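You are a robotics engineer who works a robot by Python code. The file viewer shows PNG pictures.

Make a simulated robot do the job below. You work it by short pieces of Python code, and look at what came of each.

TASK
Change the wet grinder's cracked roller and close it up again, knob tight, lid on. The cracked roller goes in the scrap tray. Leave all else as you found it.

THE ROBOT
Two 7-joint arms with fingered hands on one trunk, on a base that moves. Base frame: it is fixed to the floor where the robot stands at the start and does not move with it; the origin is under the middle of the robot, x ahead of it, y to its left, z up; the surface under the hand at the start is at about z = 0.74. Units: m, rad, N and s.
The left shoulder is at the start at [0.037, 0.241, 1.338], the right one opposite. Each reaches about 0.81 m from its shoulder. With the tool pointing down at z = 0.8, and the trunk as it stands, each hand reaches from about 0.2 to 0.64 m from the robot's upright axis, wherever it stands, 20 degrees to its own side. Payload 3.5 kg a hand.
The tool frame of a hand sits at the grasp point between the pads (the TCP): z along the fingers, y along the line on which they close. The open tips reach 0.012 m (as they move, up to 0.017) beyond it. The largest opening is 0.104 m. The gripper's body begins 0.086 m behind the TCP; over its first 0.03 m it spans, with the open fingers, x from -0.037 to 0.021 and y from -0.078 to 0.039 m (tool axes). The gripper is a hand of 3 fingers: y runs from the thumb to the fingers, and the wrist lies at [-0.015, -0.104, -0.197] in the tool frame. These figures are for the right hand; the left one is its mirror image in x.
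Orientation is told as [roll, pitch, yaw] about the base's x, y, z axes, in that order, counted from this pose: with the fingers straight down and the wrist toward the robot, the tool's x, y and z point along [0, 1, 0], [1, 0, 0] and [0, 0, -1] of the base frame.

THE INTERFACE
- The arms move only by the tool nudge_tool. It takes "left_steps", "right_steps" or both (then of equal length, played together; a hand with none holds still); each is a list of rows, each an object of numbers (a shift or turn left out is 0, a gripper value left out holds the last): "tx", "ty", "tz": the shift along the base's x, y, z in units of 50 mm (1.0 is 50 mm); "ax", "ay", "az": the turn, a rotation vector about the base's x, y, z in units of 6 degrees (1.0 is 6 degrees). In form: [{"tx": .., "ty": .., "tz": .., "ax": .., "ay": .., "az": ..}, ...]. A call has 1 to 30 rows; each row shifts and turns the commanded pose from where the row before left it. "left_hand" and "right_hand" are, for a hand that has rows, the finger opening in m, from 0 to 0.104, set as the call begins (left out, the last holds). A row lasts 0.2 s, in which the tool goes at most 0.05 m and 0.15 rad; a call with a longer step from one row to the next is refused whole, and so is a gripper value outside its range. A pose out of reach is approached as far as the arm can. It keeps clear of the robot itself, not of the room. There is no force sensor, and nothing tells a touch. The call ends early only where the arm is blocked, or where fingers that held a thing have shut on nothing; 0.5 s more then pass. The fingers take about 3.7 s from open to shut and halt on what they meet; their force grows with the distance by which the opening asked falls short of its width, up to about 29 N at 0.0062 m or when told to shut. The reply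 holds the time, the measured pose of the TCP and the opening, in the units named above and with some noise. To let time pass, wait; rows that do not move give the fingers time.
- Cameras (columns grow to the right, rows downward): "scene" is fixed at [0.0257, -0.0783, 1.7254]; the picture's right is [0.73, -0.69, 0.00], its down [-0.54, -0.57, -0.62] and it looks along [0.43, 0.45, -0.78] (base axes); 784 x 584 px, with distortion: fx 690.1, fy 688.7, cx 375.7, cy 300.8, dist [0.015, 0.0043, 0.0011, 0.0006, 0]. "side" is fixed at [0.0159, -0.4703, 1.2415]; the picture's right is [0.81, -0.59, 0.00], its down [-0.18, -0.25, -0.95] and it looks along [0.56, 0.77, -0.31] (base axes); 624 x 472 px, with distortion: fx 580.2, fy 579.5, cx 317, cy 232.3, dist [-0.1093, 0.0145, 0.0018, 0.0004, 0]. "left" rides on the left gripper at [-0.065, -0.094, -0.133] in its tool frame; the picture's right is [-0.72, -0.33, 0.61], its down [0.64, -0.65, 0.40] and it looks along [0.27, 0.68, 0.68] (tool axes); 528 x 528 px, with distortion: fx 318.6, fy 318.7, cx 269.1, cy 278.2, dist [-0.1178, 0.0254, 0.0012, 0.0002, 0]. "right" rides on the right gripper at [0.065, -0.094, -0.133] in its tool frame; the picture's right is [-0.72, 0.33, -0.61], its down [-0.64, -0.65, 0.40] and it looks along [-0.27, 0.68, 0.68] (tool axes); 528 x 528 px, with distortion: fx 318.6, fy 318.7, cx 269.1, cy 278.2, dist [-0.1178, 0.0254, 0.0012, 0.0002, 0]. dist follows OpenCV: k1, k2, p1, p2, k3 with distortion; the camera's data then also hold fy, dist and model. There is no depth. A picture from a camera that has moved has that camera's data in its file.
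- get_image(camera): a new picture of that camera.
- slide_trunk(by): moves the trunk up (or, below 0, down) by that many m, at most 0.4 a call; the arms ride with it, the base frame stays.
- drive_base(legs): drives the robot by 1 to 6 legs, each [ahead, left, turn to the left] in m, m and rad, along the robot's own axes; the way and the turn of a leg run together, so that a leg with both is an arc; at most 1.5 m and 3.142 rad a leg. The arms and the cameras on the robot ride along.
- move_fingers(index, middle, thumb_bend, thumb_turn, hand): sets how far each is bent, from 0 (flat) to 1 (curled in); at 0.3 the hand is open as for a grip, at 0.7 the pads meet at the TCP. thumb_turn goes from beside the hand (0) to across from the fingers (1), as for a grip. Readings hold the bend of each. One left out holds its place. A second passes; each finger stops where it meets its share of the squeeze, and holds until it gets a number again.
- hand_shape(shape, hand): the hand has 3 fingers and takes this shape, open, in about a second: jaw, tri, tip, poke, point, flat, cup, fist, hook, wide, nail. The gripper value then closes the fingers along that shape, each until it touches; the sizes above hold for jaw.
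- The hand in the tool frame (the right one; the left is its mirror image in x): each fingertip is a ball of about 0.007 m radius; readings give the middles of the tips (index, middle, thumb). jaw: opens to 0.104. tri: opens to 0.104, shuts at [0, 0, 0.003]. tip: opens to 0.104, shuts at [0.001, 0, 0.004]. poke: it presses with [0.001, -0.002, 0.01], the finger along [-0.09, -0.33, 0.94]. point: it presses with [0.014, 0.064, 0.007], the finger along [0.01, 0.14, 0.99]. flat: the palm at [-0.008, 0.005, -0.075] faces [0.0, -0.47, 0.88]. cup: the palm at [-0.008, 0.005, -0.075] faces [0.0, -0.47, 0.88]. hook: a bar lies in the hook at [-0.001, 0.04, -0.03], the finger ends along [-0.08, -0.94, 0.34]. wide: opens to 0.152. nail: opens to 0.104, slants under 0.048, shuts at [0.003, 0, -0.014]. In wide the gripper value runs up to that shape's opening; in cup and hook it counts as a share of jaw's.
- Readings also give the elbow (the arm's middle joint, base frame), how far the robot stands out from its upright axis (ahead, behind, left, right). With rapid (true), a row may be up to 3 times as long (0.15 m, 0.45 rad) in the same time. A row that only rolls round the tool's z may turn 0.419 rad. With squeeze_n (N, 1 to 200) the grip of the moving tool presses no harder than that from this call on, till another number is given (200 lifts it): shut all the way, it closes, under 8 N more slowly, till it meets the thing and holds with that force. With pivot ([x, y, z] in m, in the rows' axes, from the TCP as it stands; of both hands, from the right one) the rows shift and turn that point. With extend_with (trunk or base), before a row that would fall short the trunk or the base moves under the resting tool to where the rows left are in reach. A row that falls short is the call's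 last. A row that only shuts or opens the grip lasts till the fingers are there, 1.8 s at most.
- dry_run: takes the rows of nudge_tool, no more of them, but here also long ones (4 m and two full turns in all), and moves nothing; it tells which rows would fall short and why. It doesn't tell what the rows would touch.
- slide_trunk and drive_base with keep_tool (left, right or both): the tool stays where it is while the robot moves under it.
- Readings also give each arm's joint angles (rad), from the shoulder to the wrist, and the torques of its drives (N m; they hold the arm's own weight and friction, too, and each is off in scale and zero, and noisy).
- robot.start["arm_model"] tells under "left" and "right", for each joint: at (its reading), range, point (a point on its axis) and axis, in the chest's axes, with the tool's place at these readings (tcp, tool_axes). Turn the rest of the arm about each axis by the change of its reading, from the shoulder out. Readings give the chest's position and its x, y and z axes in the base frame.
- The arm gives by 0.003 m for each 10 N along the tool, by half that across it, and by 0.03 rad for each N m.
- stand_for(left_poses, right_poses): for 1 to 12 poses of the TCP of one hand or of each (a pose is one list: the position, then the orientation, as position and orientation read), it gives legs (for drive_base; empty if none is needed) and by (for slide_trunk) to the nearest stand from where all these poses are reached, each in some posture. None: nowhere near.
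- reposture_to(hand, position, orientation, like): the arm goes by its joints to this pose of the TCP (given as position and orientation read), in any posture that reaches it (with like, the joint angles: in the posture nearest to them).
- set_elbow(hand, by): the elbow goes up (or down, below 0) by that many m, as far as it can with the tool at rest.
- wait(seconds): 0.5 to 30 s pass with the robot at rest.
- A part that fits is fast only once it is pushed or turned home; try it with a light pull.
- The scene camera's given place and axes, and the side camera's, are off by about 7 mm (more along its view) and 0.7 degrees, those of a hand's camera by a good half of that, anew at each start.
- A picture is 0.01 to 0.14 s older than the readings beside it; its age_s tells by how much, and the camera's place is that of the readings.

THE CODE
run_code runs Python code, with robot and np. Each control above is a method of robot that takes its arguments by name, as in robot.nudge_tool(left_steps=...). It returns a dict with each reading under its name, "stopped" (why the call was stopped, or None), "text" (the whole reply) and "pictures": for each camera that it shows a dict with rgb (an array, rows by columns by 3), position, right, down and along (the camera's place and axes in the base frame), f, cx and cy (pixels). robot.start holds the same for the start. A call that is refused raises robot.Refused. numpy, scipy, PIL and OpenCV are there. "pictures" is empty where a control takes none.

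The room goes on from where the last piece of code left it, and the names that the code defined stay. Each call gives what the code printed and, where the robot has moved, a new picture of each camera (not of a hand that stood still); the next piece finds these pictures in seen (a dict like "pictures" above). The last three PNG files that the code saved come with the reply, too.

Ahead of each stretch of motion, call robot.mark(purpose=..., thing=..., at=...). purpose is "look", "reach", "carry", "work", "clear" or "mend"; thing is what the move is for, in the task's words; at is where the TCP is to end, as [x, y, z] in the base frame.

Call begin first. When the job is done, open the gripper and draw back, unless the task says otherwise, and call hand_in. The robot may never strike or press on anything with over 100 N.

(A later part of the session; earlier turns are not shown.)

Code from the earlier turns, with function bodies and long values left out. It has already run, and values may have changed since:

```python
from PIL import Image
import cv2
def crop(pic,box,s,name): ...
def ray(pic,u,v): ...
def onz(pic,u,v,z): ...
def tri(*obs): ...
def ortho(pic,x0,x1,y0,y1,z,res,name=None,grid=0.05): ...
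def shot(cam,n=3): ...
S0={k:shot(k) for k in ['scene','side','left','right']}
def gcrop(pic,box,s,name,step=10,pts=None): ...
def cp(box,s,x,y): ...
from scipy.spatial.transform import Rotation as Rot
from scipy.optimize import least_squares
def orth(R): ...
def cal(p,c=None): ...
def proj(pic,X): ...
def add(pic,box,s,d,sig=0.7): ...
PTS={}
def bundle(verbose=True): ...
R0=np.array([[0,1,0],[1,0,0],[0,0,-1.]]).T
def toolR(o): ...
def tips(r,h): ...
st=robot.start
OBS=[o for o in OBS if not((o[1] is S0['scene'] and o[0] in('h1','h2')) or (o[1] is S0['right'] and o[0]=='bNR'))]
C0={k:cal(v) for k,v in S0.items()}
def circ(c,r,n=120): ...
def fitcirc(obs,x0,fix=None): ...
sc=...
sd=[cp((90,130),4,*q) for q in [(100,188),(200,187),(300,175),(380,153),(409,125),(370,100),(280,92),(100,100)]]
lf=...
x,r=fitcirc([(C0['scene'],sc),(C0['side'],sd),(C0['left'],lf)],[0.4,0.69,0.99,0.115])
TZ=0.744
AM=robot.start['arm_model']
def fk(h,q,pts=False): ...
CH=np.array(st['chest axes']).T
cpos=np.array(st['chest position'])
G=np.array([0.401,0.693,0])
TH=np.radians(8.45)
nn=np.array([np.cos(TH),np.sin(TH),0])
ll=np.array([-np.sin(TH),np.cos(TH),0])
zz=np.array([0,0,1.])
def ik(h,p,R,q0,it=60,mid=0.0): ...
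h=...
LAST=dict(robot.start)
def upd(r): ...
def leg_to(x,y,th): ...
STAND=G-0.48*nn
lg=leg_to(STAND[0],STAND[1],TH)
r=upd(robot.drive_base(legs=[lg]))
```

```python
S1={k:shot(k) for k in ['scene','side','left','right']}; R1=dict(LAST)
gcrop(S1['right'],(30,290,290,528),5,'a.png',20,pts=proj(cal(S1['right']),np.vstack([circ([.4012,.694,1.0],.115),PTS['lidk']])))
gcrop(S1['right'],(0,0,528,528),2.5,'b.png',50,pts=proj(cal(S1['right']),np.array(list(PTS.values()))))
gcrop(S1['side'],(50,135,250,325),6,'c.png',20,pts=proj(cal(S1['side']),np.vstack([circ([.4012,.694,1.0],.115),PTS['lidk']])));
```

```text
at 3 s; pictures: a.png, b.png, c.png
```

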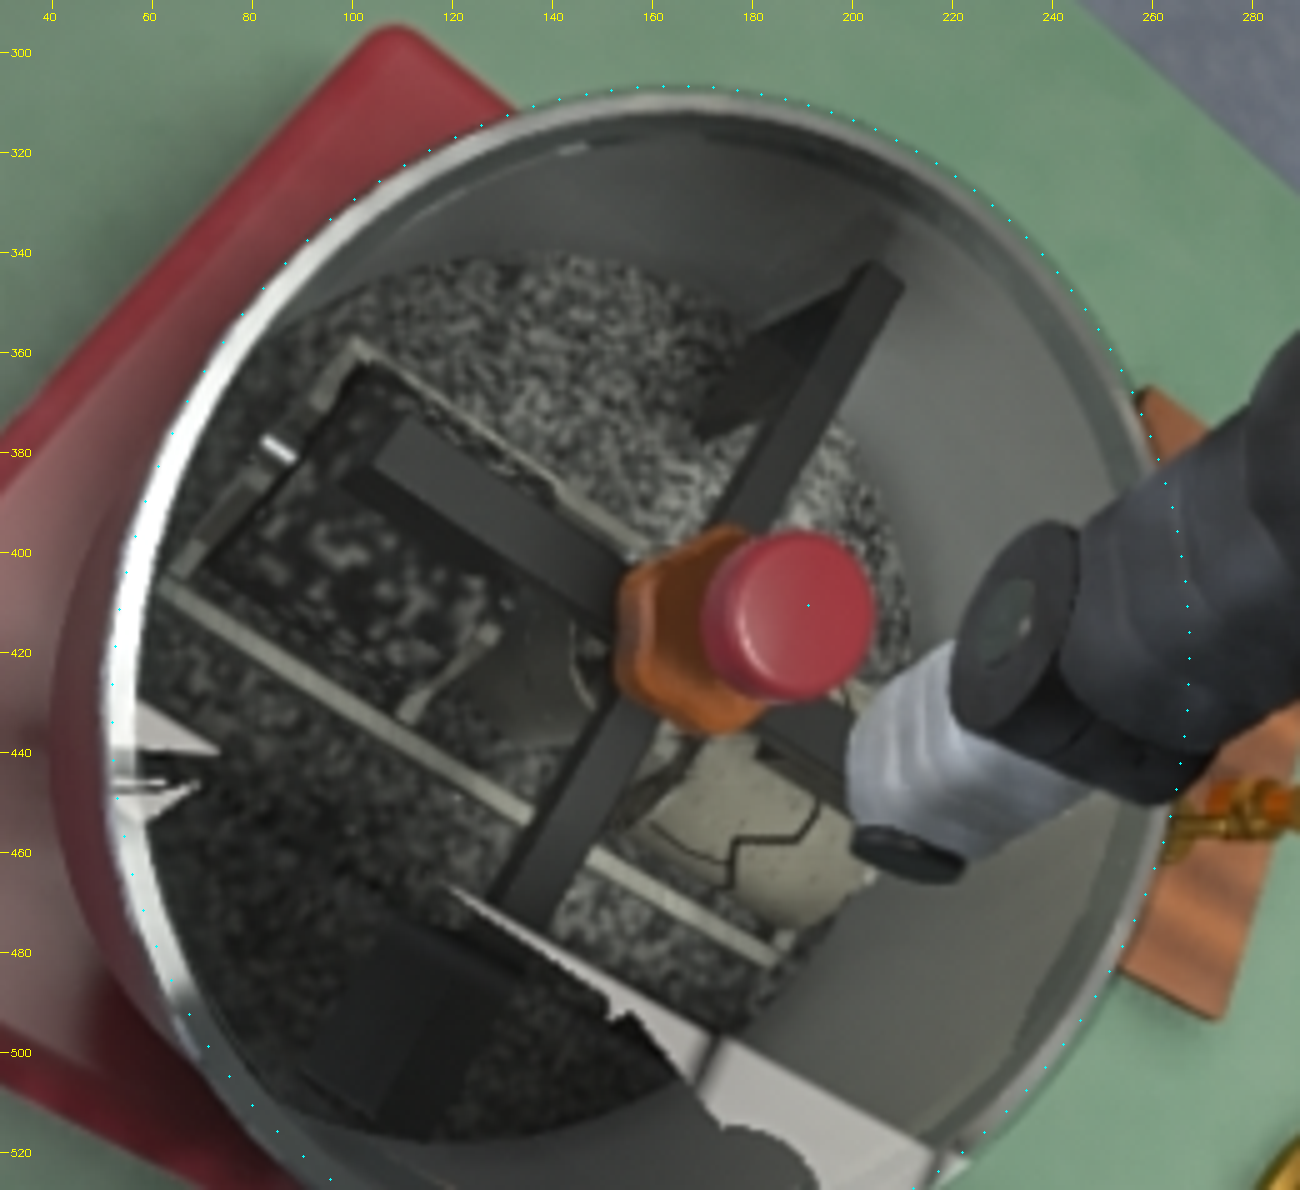

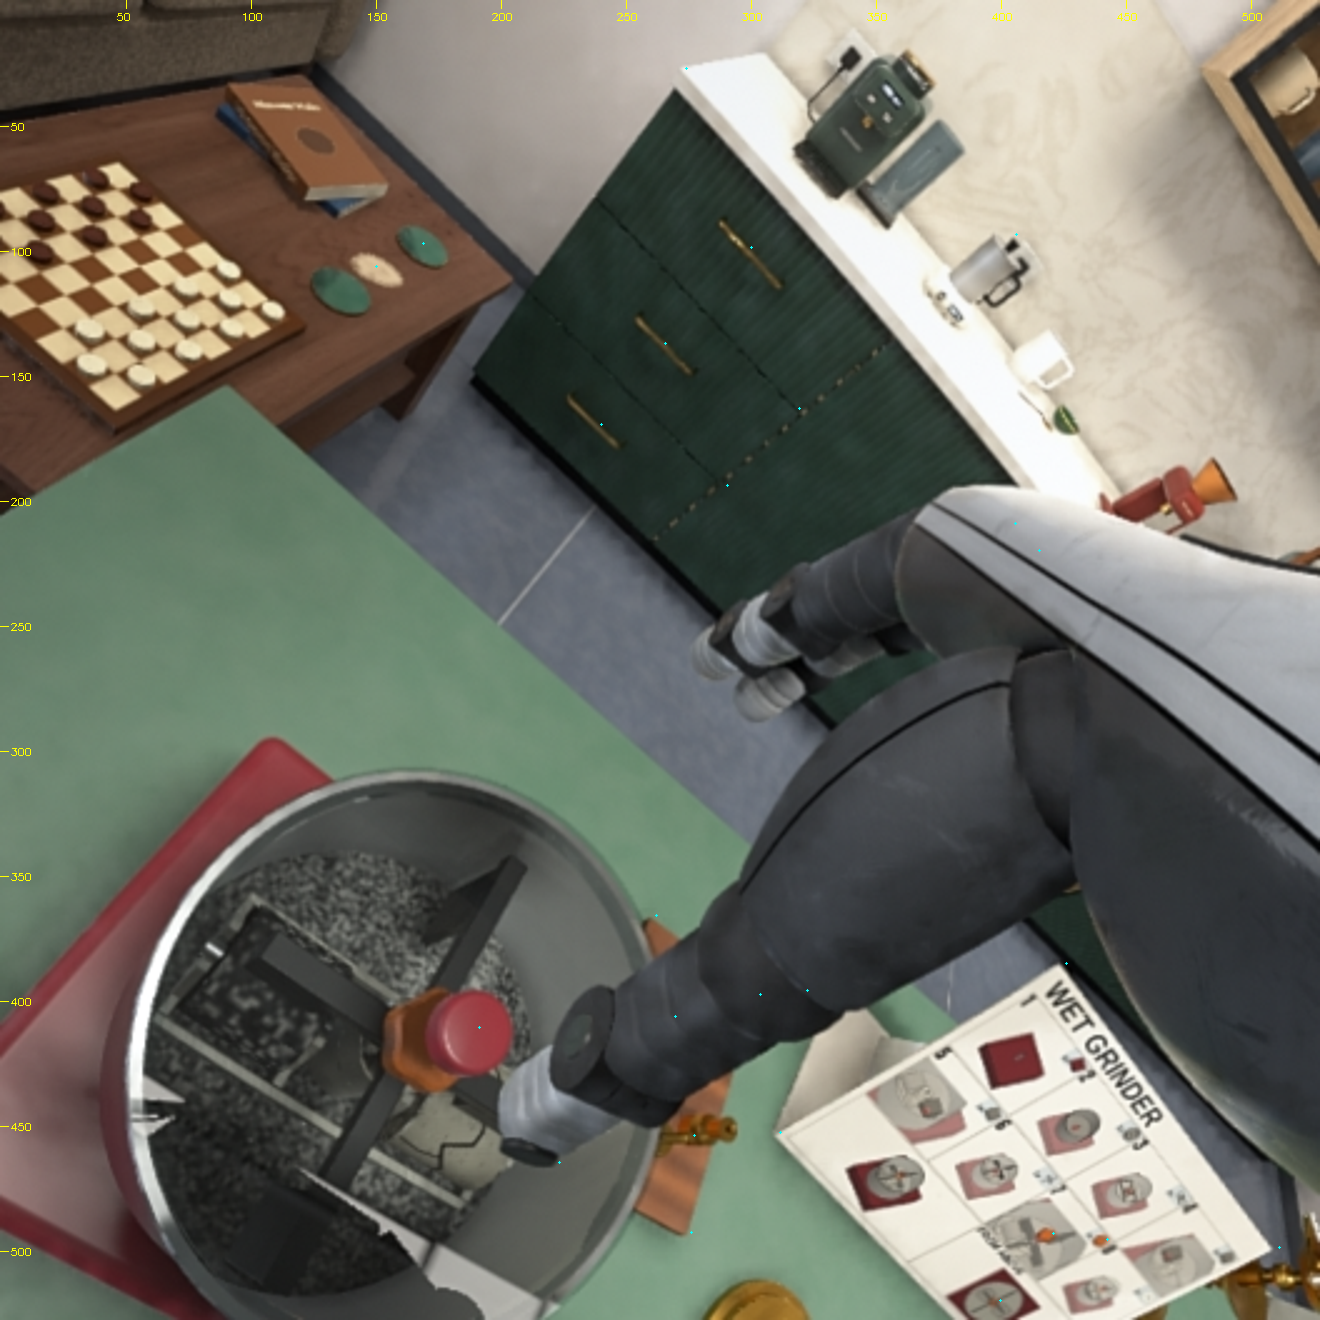

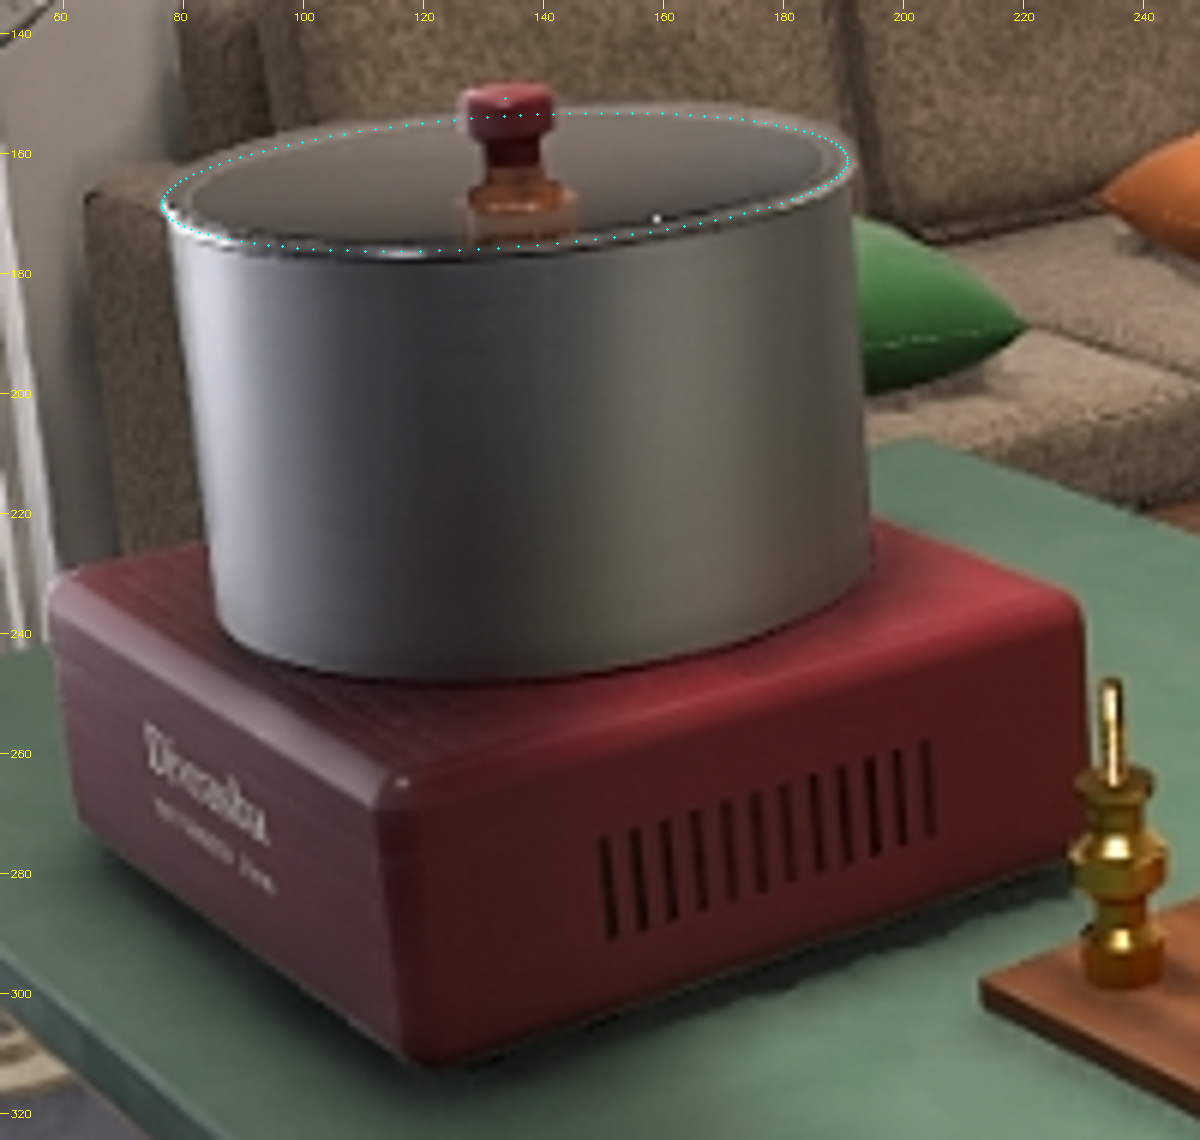

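```python
add(S1['right'],(0,0),2.5,dict(cg=(422,246),cc=(376,269),cg2=(340,291),cnt=(679,67),h1=(749,256),h2=(664,347),h3=(594,424),seam=(801,414),seam2=(720,484),ket=(1018,240),sTL=(1059,964),sBL=(775,1132),sTR=(1271,1249),s7=(1046,1235),i7=(1100,1240),fa=(994,1302),bFL=(651,918),bNR=(685,1234),tFL=(229,387),cto=(512,281),p2=(732,1131)))
add(S1['right'],(30,290),5,dict(lidk=(800,615)))
add(S0['scene'],(0,0),2,dict(cg2=(702,156),tFL=(507,208),cto=(906,84)))
add(S1['left'],(0,0),1,dict(cg=(258.5,127.5),cc=(268.5,135.5),cg2=(277,143.5),tFL=(335,87.5),cto=(269,103)),1.2)
bundle()
C0={k:cal(v) for k,v in S0.items()};C1={k:cal(v) for k,v in S1.items()}
gcrop(S1['left'],(170,0,400,230),5,'a.png',20,pts=proj(C1['left'],np.array(list(PTS.values()))))
ims=[ortho(C1['right'],0.28,0.52,0.575,0.815,z,0.0004,grid=0.02) for z in(0.965,0.89)]
Image.fromarray(np.hstack(ims)).save('b.png')
```

```text
scene [-0.0004 -0.0021 -0.0073 -0.0022 -0.0084 -0.0145]
side [ 0.0028 -0.0035  0.0004 -0.0099 -0.0013 -0.0073]
left [ 0.0029  0.0019 -0.0005  0.0011  0.0006  0.001 ]
right [-0.003   0.0026 -0.0005 -0.0068  0.0085 -0.0099]
bFL [0.6835 0.5298 0.7531] [0.2, 0.1, 0.2]
bFR [0.7038 0.3942 0.7548] [0.0, 0.0]
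bNL [0.4671 0.4931 0.752 ] [0.4, 0.3]
bNR [0.4912 0.3589 0.7533] [0.5, 0.5, 0.1]
cc [1.3856 1.4261 0.4359] [0.1, 0.4, 0.2, 1.0]
cg [1.5228 1.4485 0.4409] [0.1, 0.2, 0.2, 0.7]
cg2 [1.2797 1.4044 0.4371] [0.4, 0.2, 0.6]
cnt [1.7929 1.3535 0.9063] [0.4, 2.9, 1.0]
cone [0.5992 0.4877 0.7944] [0.1, 0.1]
cto [1.6857 1.3382 0.4297] [0.3, 0.2, 0.9]
dh1 [1.9382 0.3047 0.8184] [0.1, 0.1]
dh2 [1.9556 0.2226 0.8205] [0.7, 0.9]
fa [ 0.6225 -0.0035  0.7892] [0.2, 0.1, 0.3, 0.1]
h1 [1.838  1.0553 0.7734] [0.8, 0.3, 0.9]
h2 [1.8354 1.0538 0.5131] [0.2, 0.1, 0.4]
h3 [1.827  1.0513 0.2587] [0.7, 0.8, 0.4]
i7 [0.6859 0.0047 0.8995] [0.2, 0.2, 0.1, 0.1]
ket [2.2172 0.7513 1.0968] [0.1, 0.8, 0.7]
li0 [0.2397 0.6687 1.0402] [0.4, 0.3]
lidk [0.4003 0.692  1.0256] [0.2, 0.2, 0.3, 0.1]
lm0 [0.2402 0.6862 1.0392] [0.3]
lt0 [0.1214 0.6739 1.0407] [1.0, 0.7]
p1 [0.5063 0.4672 0.8576] [0.4, 0.3]
p2 [0.6618 0.4225 0.8573] [1.4, 1.7, 59.7]
ri0 [0.5363 0.0464 1.1975] [1.2, 0.3]
rm0 [0.5374 0.0294 1.196 ] [1.4, 0.3]
rt0 [0.4191 0.04   1.198 ] [0.9, 0.4, 2.9]
s7 [0.669  0.0451 0.8671] [0.5, 0.3, 0.4, 0.3]
sBL [0.6157 0.3071 0.748 ] [0.6, 0.4, 0.1, 0.8]
sBR [ 0.5973 -0.1114  0.7491] [0.2, 0.1, 0.2]
sTL [0.7641 0.3012 1.0084] [0.3, 0.3, 0.4, 0.2]
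sTR [ 0.7447 -0.1178  1.01  ] [0.3, 0.6, 0.3]
seam [1.9125 0.767  0.6152] [0.5, 1.0, 0.1, 0.6]
seam2 [1.9014 0.7618 0.3634] [0.4, 0.6, 0.1]
tFL [0.7475 1.1334 0.7399] [0.9, 0.8, 0.9]
at 3 s; pictures: a.png, b.png
```

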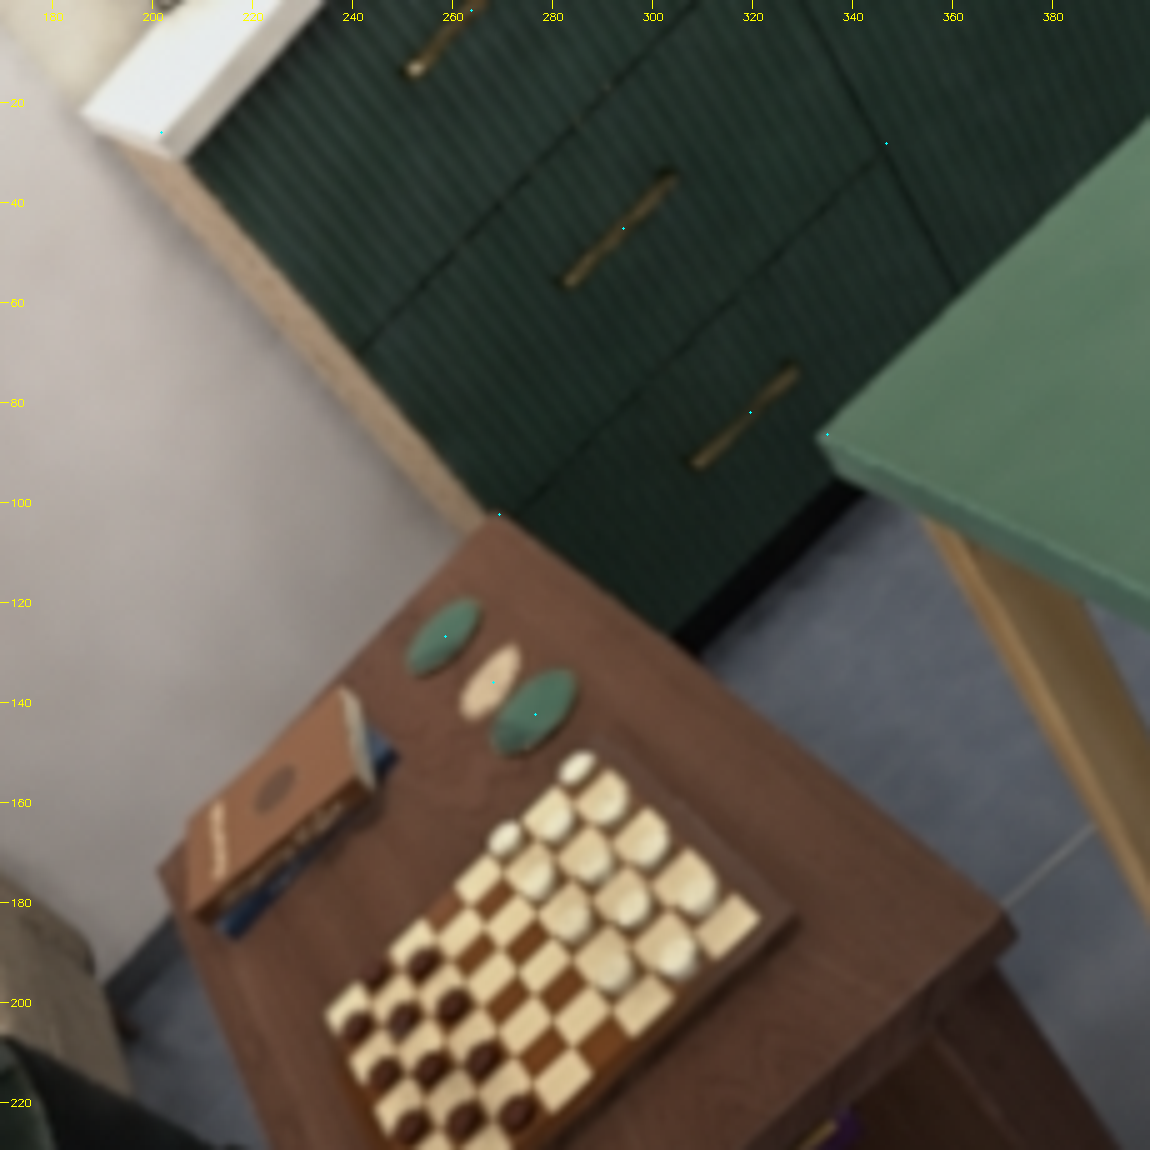

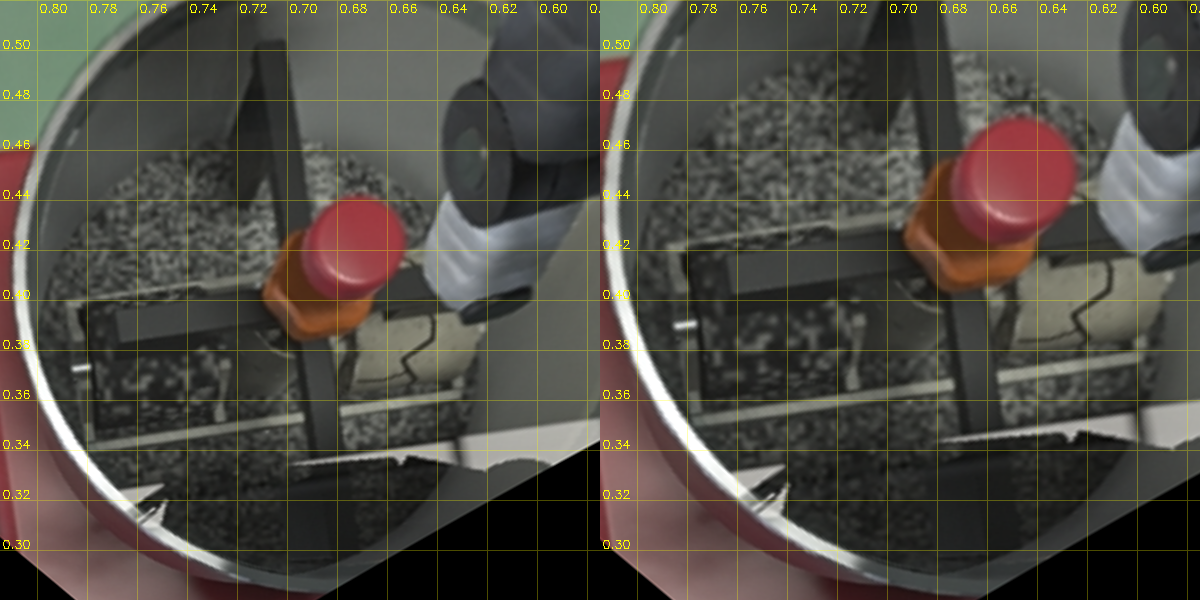

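```python
OBS=[o for o in OBS if not(o[1] is S1['right'] and o[0]=='p2') and not(o[1] is S0['left'] and o[0]=='cnt')]
add(S1['left'],(170,0),5,dict(h2=(622,231),h3=(747,418),cnt=(164,139)))
bundle(False);print(PTS['lidk'],PTS['tFL'],PTS['sBL'])
from scipy.interpolate import PchipInterpolator
from scipy.spatial.transform import Slerp
def pose(h): return np.array(LAST[h+'_position']),Rot.from_euler('xyz',LAST[h+'_orientation'])
CMD={h:pose(h) for h in('left','right')}
def Y(deg,pitch=0,roll=0): return Rot.from_euler('xyz',[roll,pitch,deg],degrees=True)
def dense(h,wps,blend):
    p0,r0=CMD[h];ps=[p0];rs=[r0]
    for p,r in wps: ps.append(ps[-1] if p is None else np.array(p,float));rs.append(rs[-1] if r is None else r)
    L=np.array([max(np.linalg.norm(ps[i+1]-ps[i]),(rs[i+1]*rs[i].inv()).magnitude()/3,1e-6) for i in range(len(ps)-1)]);S=np.r_[0,np.cumsum(L)]
    ps=np.array(ps);s=np.linspace(0,S[-1],600);lin=lambda s:np.stack([np.interp(s,S,ps[:,k]) for k in range(3)],-1);Pp=lin(s)
    for i in range(1,len(ps)-1):
        b=min(blend,L[i-1]*(0.5),L[i]*(0.5));m=abs(s-S[i])<b;t=((s[m]-S[i]+b)/(2*b))[:,None]
        Pp[m]=(1-t)**2*lin(S[i]-b)+2*t*(1-t)*ps[i]+t*t*lin(S[i]+b)
    return s,Pp,Slerp(S,Rot.concatenate(rs))
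def prof(n,a=2,b=2):
    w=np.array([min(1,(i+1)/(a+1),(n-i)/(b+1)) for i in range(n)]);return np.r_[0,np.cumsum(w)]/w.sum()
def plan(left=None,right=None,v=0.045,blend=0.05,a=2,b=2,n=None):
    D={h:dense(h,w,blend) for h,w in(('left',left),('right',right)) if w is not None}
    Lm=max(d[0][-1] for d in D.values())
    if n is None:
        n=1
        while np.diff(prof(n,a,b)).max()*Lm>v: n+=1
    u=prof(n,a,b);out={};ends={}
    for h,(s,Pp,sl) in D.items():
        ss=np.clip(u*s[-1],0,s[-1]);pp=np.stack([np.interp(ss,s,Pp[:,k]) for k in range(3)],-1);rr=sl(ss);rows=[]
        for i in range(n):
            d=(pp[i+1]-pp[i])/0.05;w=np.degrees((rr[i+1]*rr[i].inv()).as_rotvec())/6
            rows.append(dict(zip(['tx','ty','tz','ax','ay','az'],map(float,np.r_[d,w]))))
        out[h+'_steps']=rows;ends[h]=(pp[-1],rr[-1])
    return out,ends
def show(*hs):
    for h in hs or('left','right'):
        p,r=pose(h);print(h,p,np.round(r.as_euler('xyz',degrees=True),1),'err mm',np.round((p-CMD[h][0])*1e3,1),'deg',np.round(np.degrees((r*CMD[h][1].inv()).as_rotvec()),1),'open',LAST[h+'_opening'],'\n   q',LAST[h+'_joint angles'],'\n   tau',LAST[h+'_joint torques'],'\n   tips',LAST[h+'_fingertips'],'elbow',LAST[h+'_elbow'])
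def go(left=None,right=None,dry=False,lo=None,ro=None,sq=None,quiet=False,**k):
    a,ends=plan(left,right,**k)
    if dry:
        r=robot.dry_run(**a);print(len(list(a.values())[0]),'rows:',r['text']);return r
    if lo is not None:a['left_hand']=lo
    if ro is not None:a['right_hand']=ro
    if sq is not None:a['squeeze_n']=sq
    r=upd(robot.nudge_tool(**a));CMD.update(ends)
    if not quiet: print('t',r['time_s'],'chest',r['chest position']);show(*ends)
    if r.get('stopped'):
        for h in ends: CMD[h]=pose(h)
        raise RuntimeError(r['text'])
    return r
G=np.array([0.4003,0.692,0])
def tR(r): return r.as_matrix()@R0
LW=[([0.25,0.93,1.085],None),(G+[0,0.0015,1.065],Y(-12))];LW[0]=(LW[0][0],Y(-4))
RW=[([0.42,0.48,1.12],Y(-5)),([0.42,0.37,1.06],Y(-12))]
go(left=LW,right=RW,dry=True,blend=0.1);
```

```text
scene [-0.0005 -0.0021 -0.0074 -0.0024 -0.0084 -0.014 ]
side [ 0.0028 -0.0037  0.0008 -0.0101 -0.0012 -0.0066]
left [ 0.0027  0.0021 -0.0001  0.0021  0.0006  0.0021]
right [-0.0031  0.0028 -0.0005 -0.0073  0.0083 -0.0096]
[0.4001 0.6919 1.0258] [0.7471 1.1329 0.7401] [0.6154 0.307  0.748 ]
19 rows: every row is in reach
left fingertips at the last pose, as now bent (base frame): [[0.456, 0.674, 1.064], [0.461, 0.691, 1.063], [0.343, 0.705, 1.065]]
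right fingertips at the last pose, as now bent (base frame): [[0.479, 0.363, 1.056], [0.477, 0.346, 1.055], [0.364, 0.382, 1.057]]
at 3 s; pictures: scene, side
```

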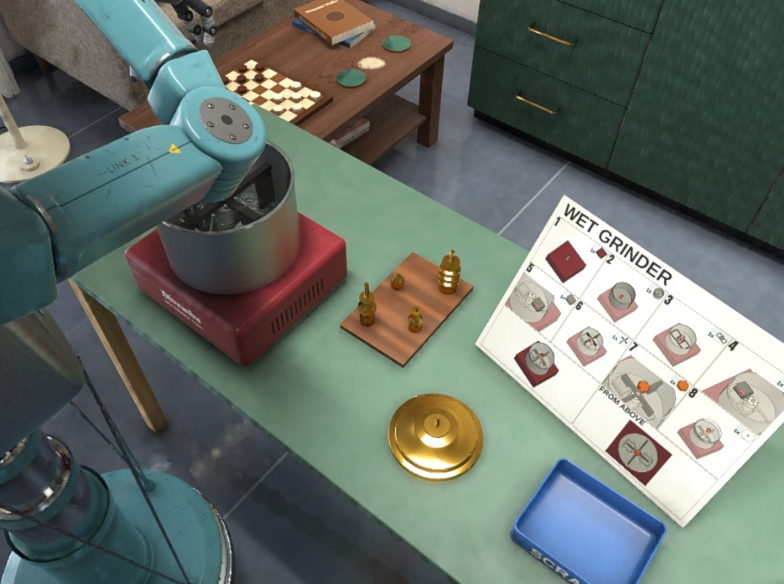

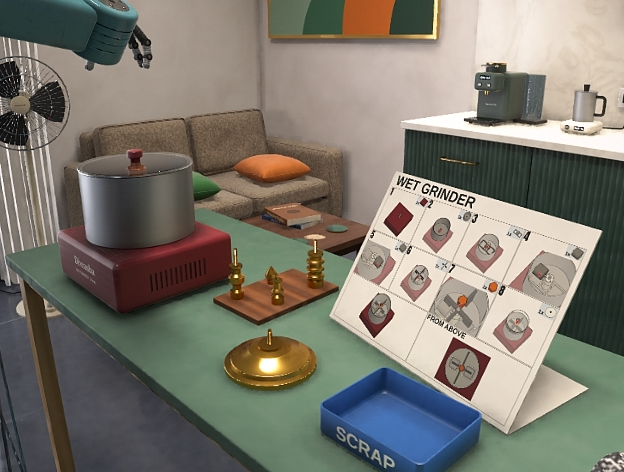

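```python
robot.mark(purpose='reach',thing='wet grinder lid',at=[0.400,0.693,1.019])
LW=[([0.25,0.93,1.085],Y(-4)),(G+[0,0.0015,1.055],Y(-12))]
go(left=LW,right=RW,blend=0.1,lo=0.06,ro=0.07)
S2={k:shot(k) for k in ['scene','side','left']};R2=dict(LAST)
def look(S,X,half,s,pts=None,name=None):
    ims=[]
    for k,p in S.items():
        c=cal(p);d=np.dot(np.array(X)-c['position'],c['along']);u,v=proj(c,X);w=int(round(half*c['f']/d))
        if d<0 or not(-w<u<p['rgb'].shape[1]+w and -w<v<p['rgb'].shape[0]+w): continue
        box=(int(u)-w,int(v)-w,int(u)+w,int(v)+w);print(k,'box',box,'scale',s/(2*w))
        ims.append(cv2.resize(gcrop(p,box,s/(2*w)+1e-9,None,10 if w<70 else 20,pts=None if pts is None else proj(c,np.atleast_2d(pts))),(s,s)))
    im=np.hstack(ims)
    if name: Image.fromarray(im).save(name)
    return im
look(S2,G+[0,0,1.02],0.07,600,pts=np.vstack([circ(G+[0,0,1.0258],0.016,24),tips(LAST,'left')]),name='a.png');
```

```text
t 8.4 chest [-0.0562, 0.6315, 1.3388]
left [0.4013 0.6943 1.059 ] [  0.   -0.2 -12. ] err mm [1.  0.8 4. ] deg [-0.  -0.2 -0. ] open 0.061 
   q [0.841, 0.171, -0.923, 1.791, 0.37, -1.581, 0.681] 
   tau [10.53, -1.64, 3.77, 3.02, -0.48, 0.65, -0.17] 
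   tips [[-0.0059, 0.0372, 0.004], [0.0107, 0.0372, 0.0035], [-0.0001, -0.0375, 0.003]] elbow [0.1463, 0.9346, 1.1405]
right [0.4205 0.3675 1.0591] [  0.    0.  -11.8] err mm [ 0.5 -2.5 -0.9] deg [0.  0.  0.2] open 0.0709 
   q [1.091, 1.206, -1.262, 2.149, 0.688, -1.349, 1.368] 
   tau [8.43, 5.83, 8.34, 1.85, -0.59, 0.22, 0.1] 
   tips [[0.0057, 0.0423, 0.0032], [-0.0105, 0.042, 0.0043], [0.0005, -0.0427, 0.0032]] elbow [0.1588, 0.1473, 1.2786]
scene box (172, 124, 262, 214) scale 6.666666666666667
side box (98, 118, 168, 188) scale 8.571428571428571
left box (198, 239, 424, 465) scale 2.6548672566371683
at 8 s; pictures: scene, right, left, side, a.png
```

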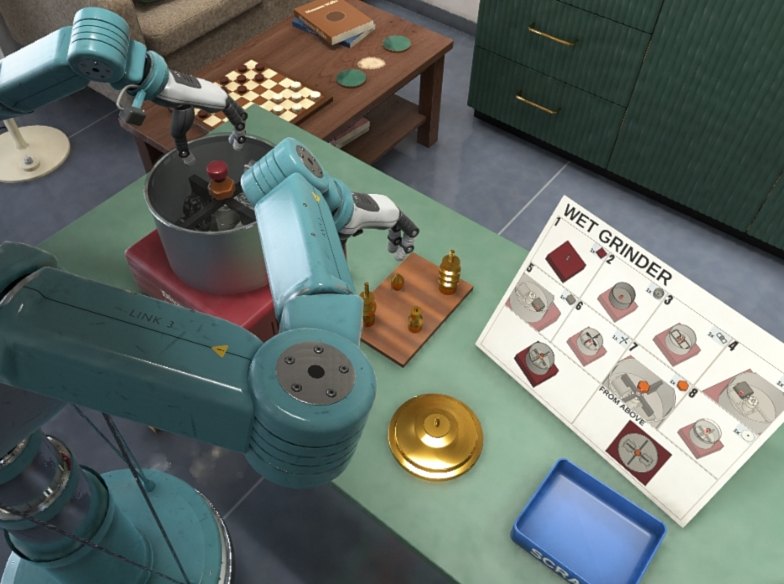

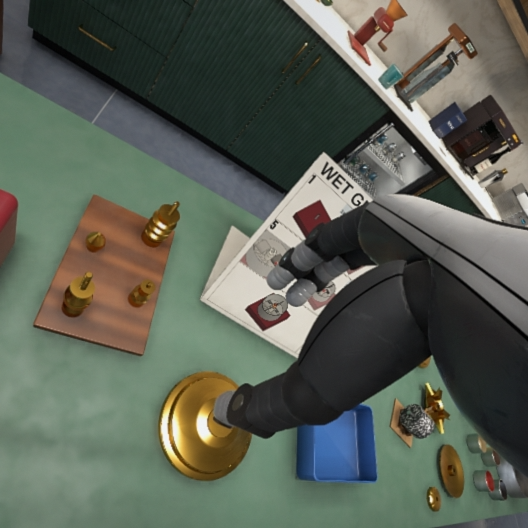

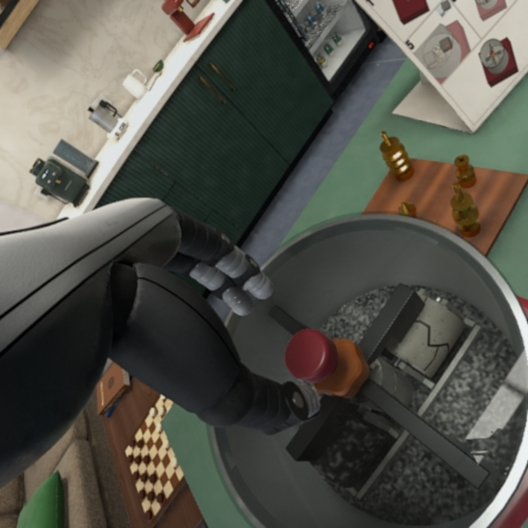

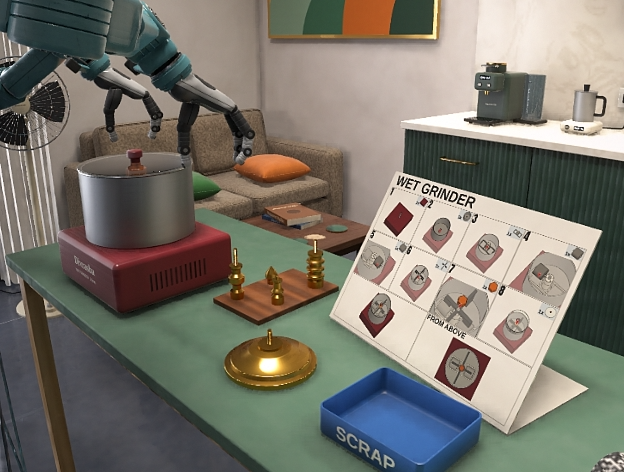

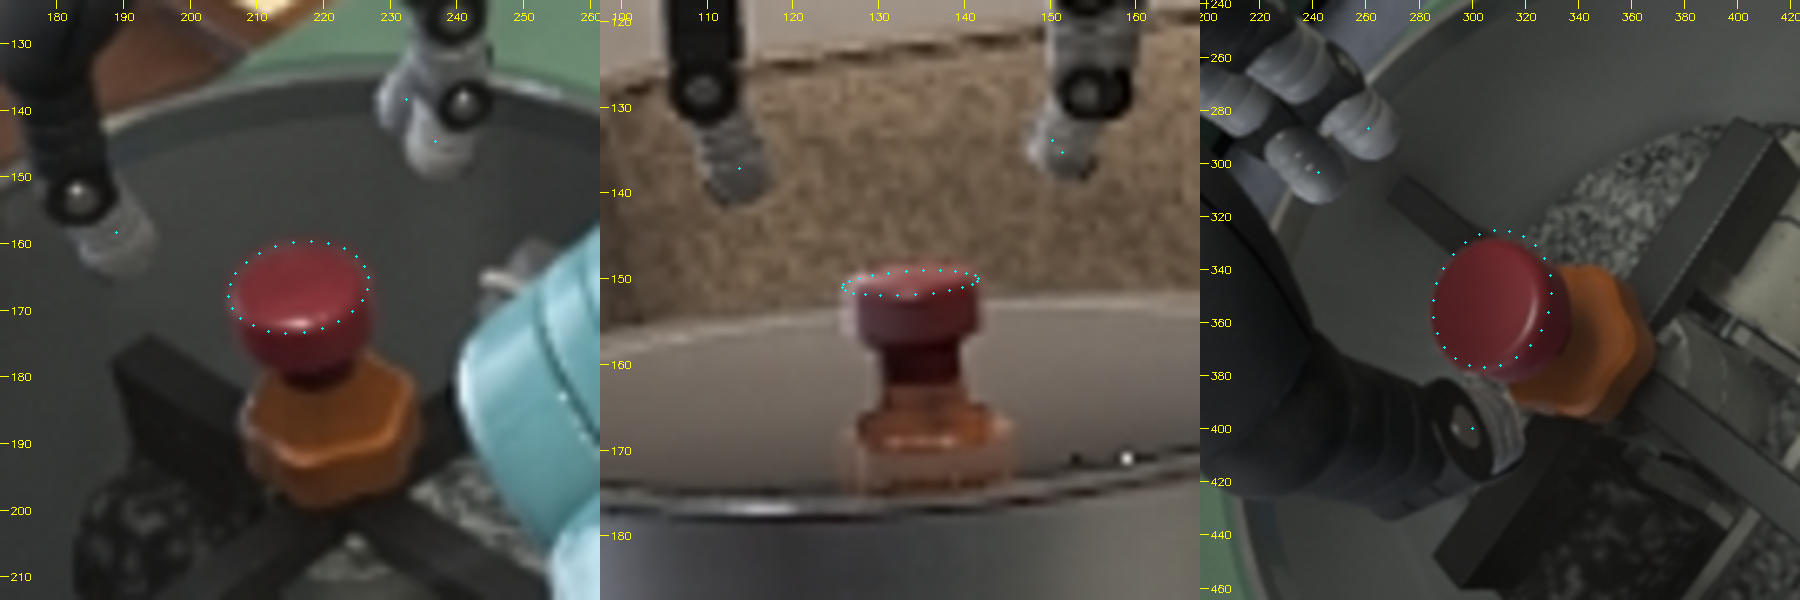

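```python
C0={k:cal(v) for k,v in S0.items()};C1={k:cal(v) for k,v in S1.items()}
S2['right']=shot('right')
TZ=0.742
def loc(X): X=np.array(X)-G; return np.array([X@nn,X@ll,X[2]])
def W(n,l,z): return G+n*nn+l*ll+z*zz
print('NL',loc(onz(C0['scene'],*cp((20,160),6,93,517),TZ)),'FL',loc(PTS['tFL']), loc(onz(C1['side'],7,256,TZ)))
print('base NL bottom',loc(onz(C1['side'],*cp((50,135),6,78,826),TZ)),'NR',loc(onz(C1['side'],*cp((50,135),6,425,1068),TZ)))
print('base top FL',loc(onz(C1['right'],*cp((0,0),2.5,268,735),0.84)),loc(onz(C1['right'],*cp((0,0),2.5,0,1030),0.84)))
ps=np.array([robot.get_image(camera='left')['pictures']['left']['position'] for i in range(4)]);print(ps)
print(robot.dry_run(left_steps=[{'tx':0}],right_steps=[{'tx':0}])['text']);print(tips(LAST,'left'),tips(LAST,'right'))
go(left=[(W(0,0.1,1.06),None),(W(-0.01,0.275,1.04),Y(0)),(W(-0.01,0.275,0.77),Y(0))],dry=True);
gcrop(S2['left'],(270,260,528,528),5,'a.png',20);
gcrop(S2['right'],(375,380,455,460),10,'b.png',20);
```

```text
NL [-0.187   0.3847  0.742 ] FL [0.4078 0.3852 0.7401] [-0.1871  0.3619  0.742 ]
base NL bottom [-0.1237  0.1619  0.742 ] NR [-0.1197 -0.1186  0.742 ]
base top FL [0.1326 0.1427 0.84  ] [-0.0705  0.1426  0.84  ]
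[[0.2948 0.65   1.1905]
 [0.2948 0.65   1.1905]
 [0.2948 0.65   1.1905]
 [0.2948 0.65   1.1905]]
every row is in reach
left fingertips at the last pose, as now bent (base frame): [[0.435, 0.678, 1.053], [0.439, 0.695, 1.053], [0.363, 0.7, 1.054]]
right fingertips at the last pose, as now bent (base frame): [[0.464, 0.366, 1.055], [0.46, 0.35, 1.055], [0.379, 0.378, 1.056]]
[[0.4365 0.6808 1.0551]
 [0.4399 0.697  1.0556]
 [0.3646 0.702  1.0559]] [[0.4631 0.3644 1.0559]
 [0.4595 0.3486 1.0548]
 [0.3788 0.3767 1.0559]]
15 rows: every row is in reach
left fingertips at the last pose, as now bent (base frame): [[0.387, 0.955, 0.768], [0.387, 0.972, 0.768], [0.312, 0.961, 0.769]]
at 8 s; pictures: scene, side, a.png, b.png
```

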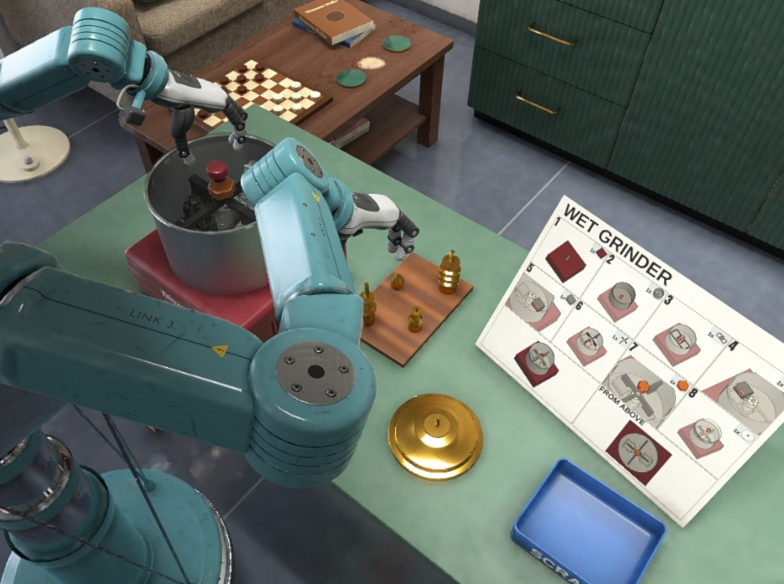

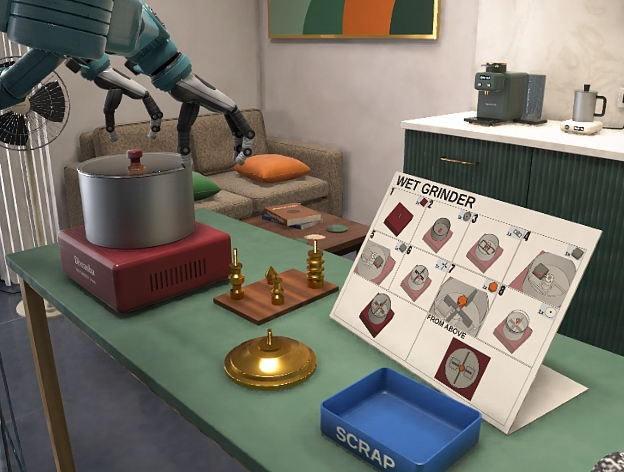

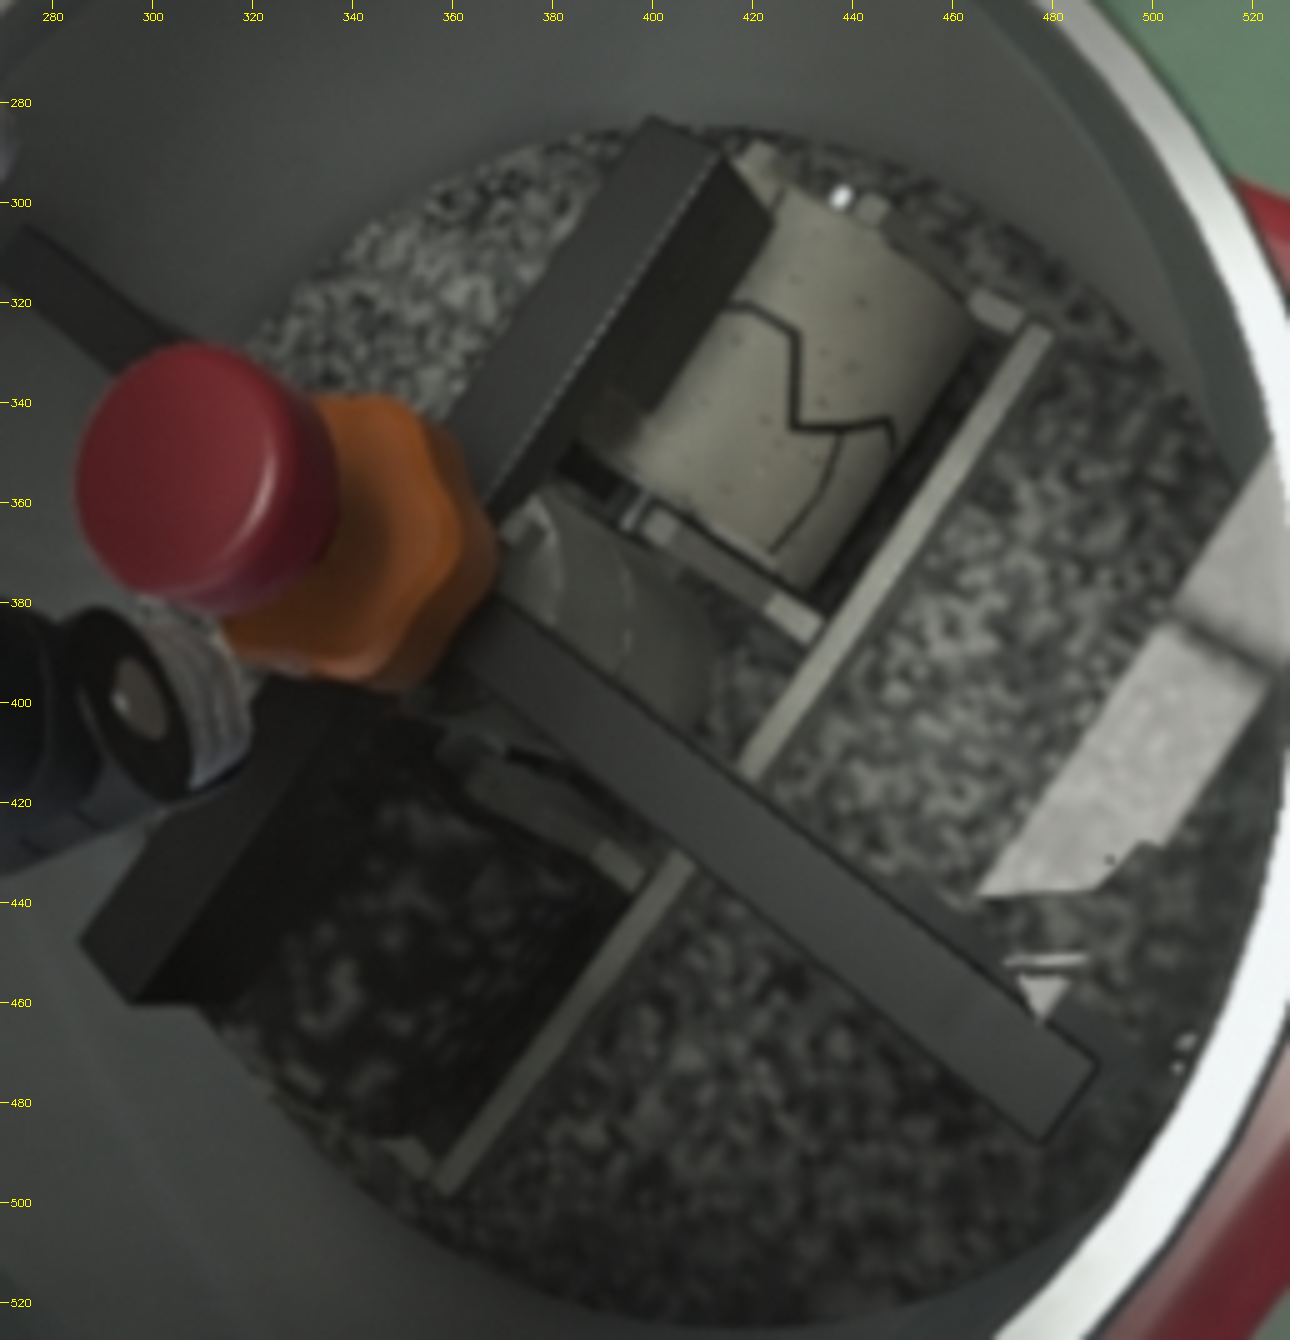

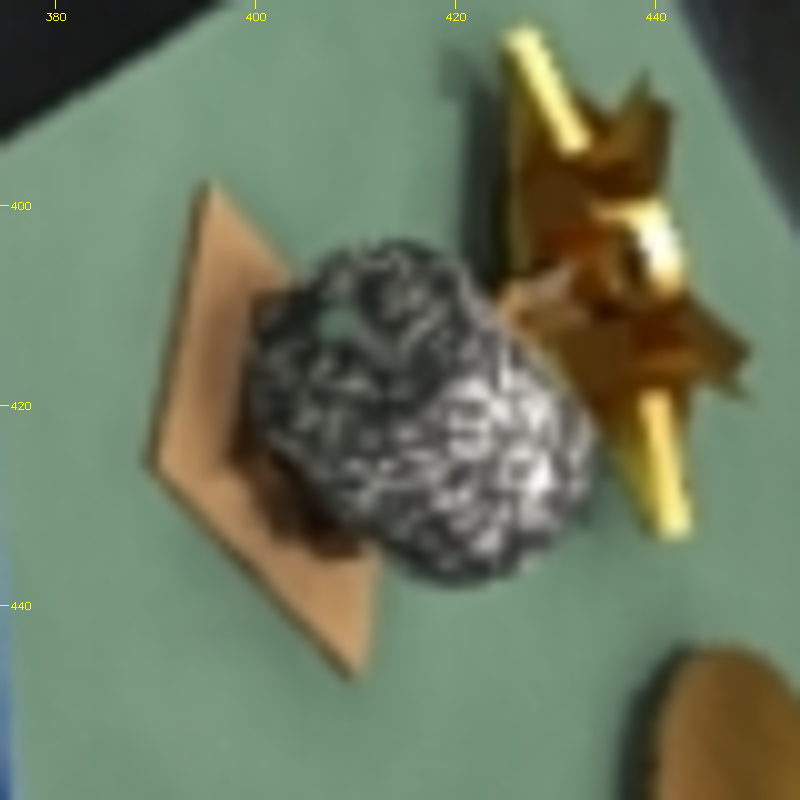

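```python
import re,ast
def sync(*hs):
    hs=hs or('left','right');acc={h:[] for h in hs}
    for d in(0,0.00025,0.0005,0.00075):
        t=robot.dry_run(**{h+'_steps':[{'tx':d/.05,'ty':d/.05,'tz':d/.05}] for h in hs})['text']
        for h in hs:
            T=np.array(ast.literal_eval(re.search(h+r' fingertips[^\[]*(\[\[.*?\]\])',t).group(1)))
            acc[h].append((T-np.array(LAST[h+'_fingertips'])@tR(CMD[h][1]).T).mean(0)-d)
    for h in hs:
        p=np.mean(acc[h],0);print('sync',h,p,np.round((p-CMD[h][0])*1e3,1));CMD[h]=(p,CMD[h][1])
def grip(h,o,sq=None,n=1):
    a={h+'_steps':[{'tx':0.0}]*n,h+'_hand':o}
    if sq is not None:a['squeeze_n']=sq
    r=upd(robot.nudge_tool(**a));print('t',r['time_s']);show(h);return r
sync()
go(left=[(G+[0,0.001,1.020],None)],v=0.015,a=1,b=2)
r=grip('left',0.0,20);print(r['text'])
S3={k:shot(k) for k in ['scene','side','left']};R3=dict(LAST)
look(S3,G+[0,0,1.02],0.06,600,pts=np.vstack([circ(G+[0,0,1.0258],0.016,24),tips(LAST,'left')]),name='a.png');
```

```text
sync left [0.3999 0.6919 1.0565] [-0.4 -1.6  1.5]
sync right [0.4212 0.3691 1.0585] [ 1.2 -0.9 -1.5]
t 9.6 chest [-0.0561, 0.6314, 1.3388]
left [0.4005 0.6949 1.0205] [  0.   -0.2 -12. ] err mm [0.2 1.9 0.5] deg [-0.  -0.2 -0. ] open 0.061 
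   q [0.777, 0.188, -0.955, 1.752, 0.321, -1.487, 0.681] 
   tau [9.9, -0.89, 3.96, 3.41, -0.46, 0.72, -0.2] 
   tips [[-0.0059, 0.0372, 0.004], [0.0107, 0.0372, 0.0035], [-0.0001, -0.0375, 0.003]] elbow [0.134, 0.9356, 1.127]
t 12.0
left [0.4006 0.6949 1.0206] [  0.   -0.2 -12. ] err mm [0.3 1.9 0.6] deg [-0.  -0.2 -0. ] open 0.0233 
   q [0.777, 0.188, -0.955, 1.752, 0.321, -1.485, 0.681] 
   tau [10.23, -1.25, 3.93, 3.44, -0.35, 0.67, -0.19] 
   tips [[-0.0058, 0.0186, 0.0043], [0.0114, 0.0164, 0.0036], [-0.0003, -0.0212, 0.0032]] elbow [0.134, 0.9356, 1.127]
time_s: 12.0
left_position: [0.4006, 0.6949, 1.0206]
left_orientation: [0.0, -0.004, -0.21]
left_opening: 0.0233
left_shape: jaw
left_bend: [0.61, 0.63, 0.59, 1.0]
left_fingertips: [[-0.0058, 0.0186, 0.0043], [0.0114, 0.0164, 0.0036], [-0.0003, -0.0212, 0.0032]]
left_joint angles: [0.777, 0.188, -0.955, 1.752, 0.321, -1.485, 0.681]
left_joint torques: [10.23, -1.25, 3.93, 3.44, -0.35, 0.67, -0.19]
left_elbow: [0.134, 0.9356, 1.127]
right_position: [0.4206, 0.3673, 1.059]
right_orientation: [0.0, 0.0, -0.207]
right_opening: 0.0709
right_shape: jaw
right_bend: [0.43, 0.43, 0.43, 0.99]
right_fingertips: [[0.0057, 0.0423, 0.0032], [-0.0105, 0.042, 0.0043], [0.0005, -0.0427, 0.0032]]
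right_joint angles: [1.091, 1.206, -1.262, 2.149, 0.688, -1.349, 1.368]
right_joint torques: [9.12, 5.33, 8.31, 1.45, -0.58, 0.16, 0.09]
right_elbow: [0.1588, 0.1473, 1.2786]
left joints allow a turn about the tool's z of: [2.094, -1.047]
trunk travel left (down, up): [-0.433, 0.321]
robot x, y, heading: [-0.0734, 0.6268, 0.147]
stands out: [0.535, 0.24, 0.338, 0.581]
chest position: [-0.0561, 0.6315, 1.3388]
chest axes: [[0.9878, 0.1489, -0.0461], [-0.1491, 0.9888, 0.0], [0.0456, 0.0069, 0.9989]]
scene box (178, 130, 256, 208) scale 7.6923076923076925
side box (103, 123, 163, 183) scale 10.0
left box (163, 223, 385, 445) scale 2.7027027027027026
at 12 s; pictures: scene, left, side, a.png
```

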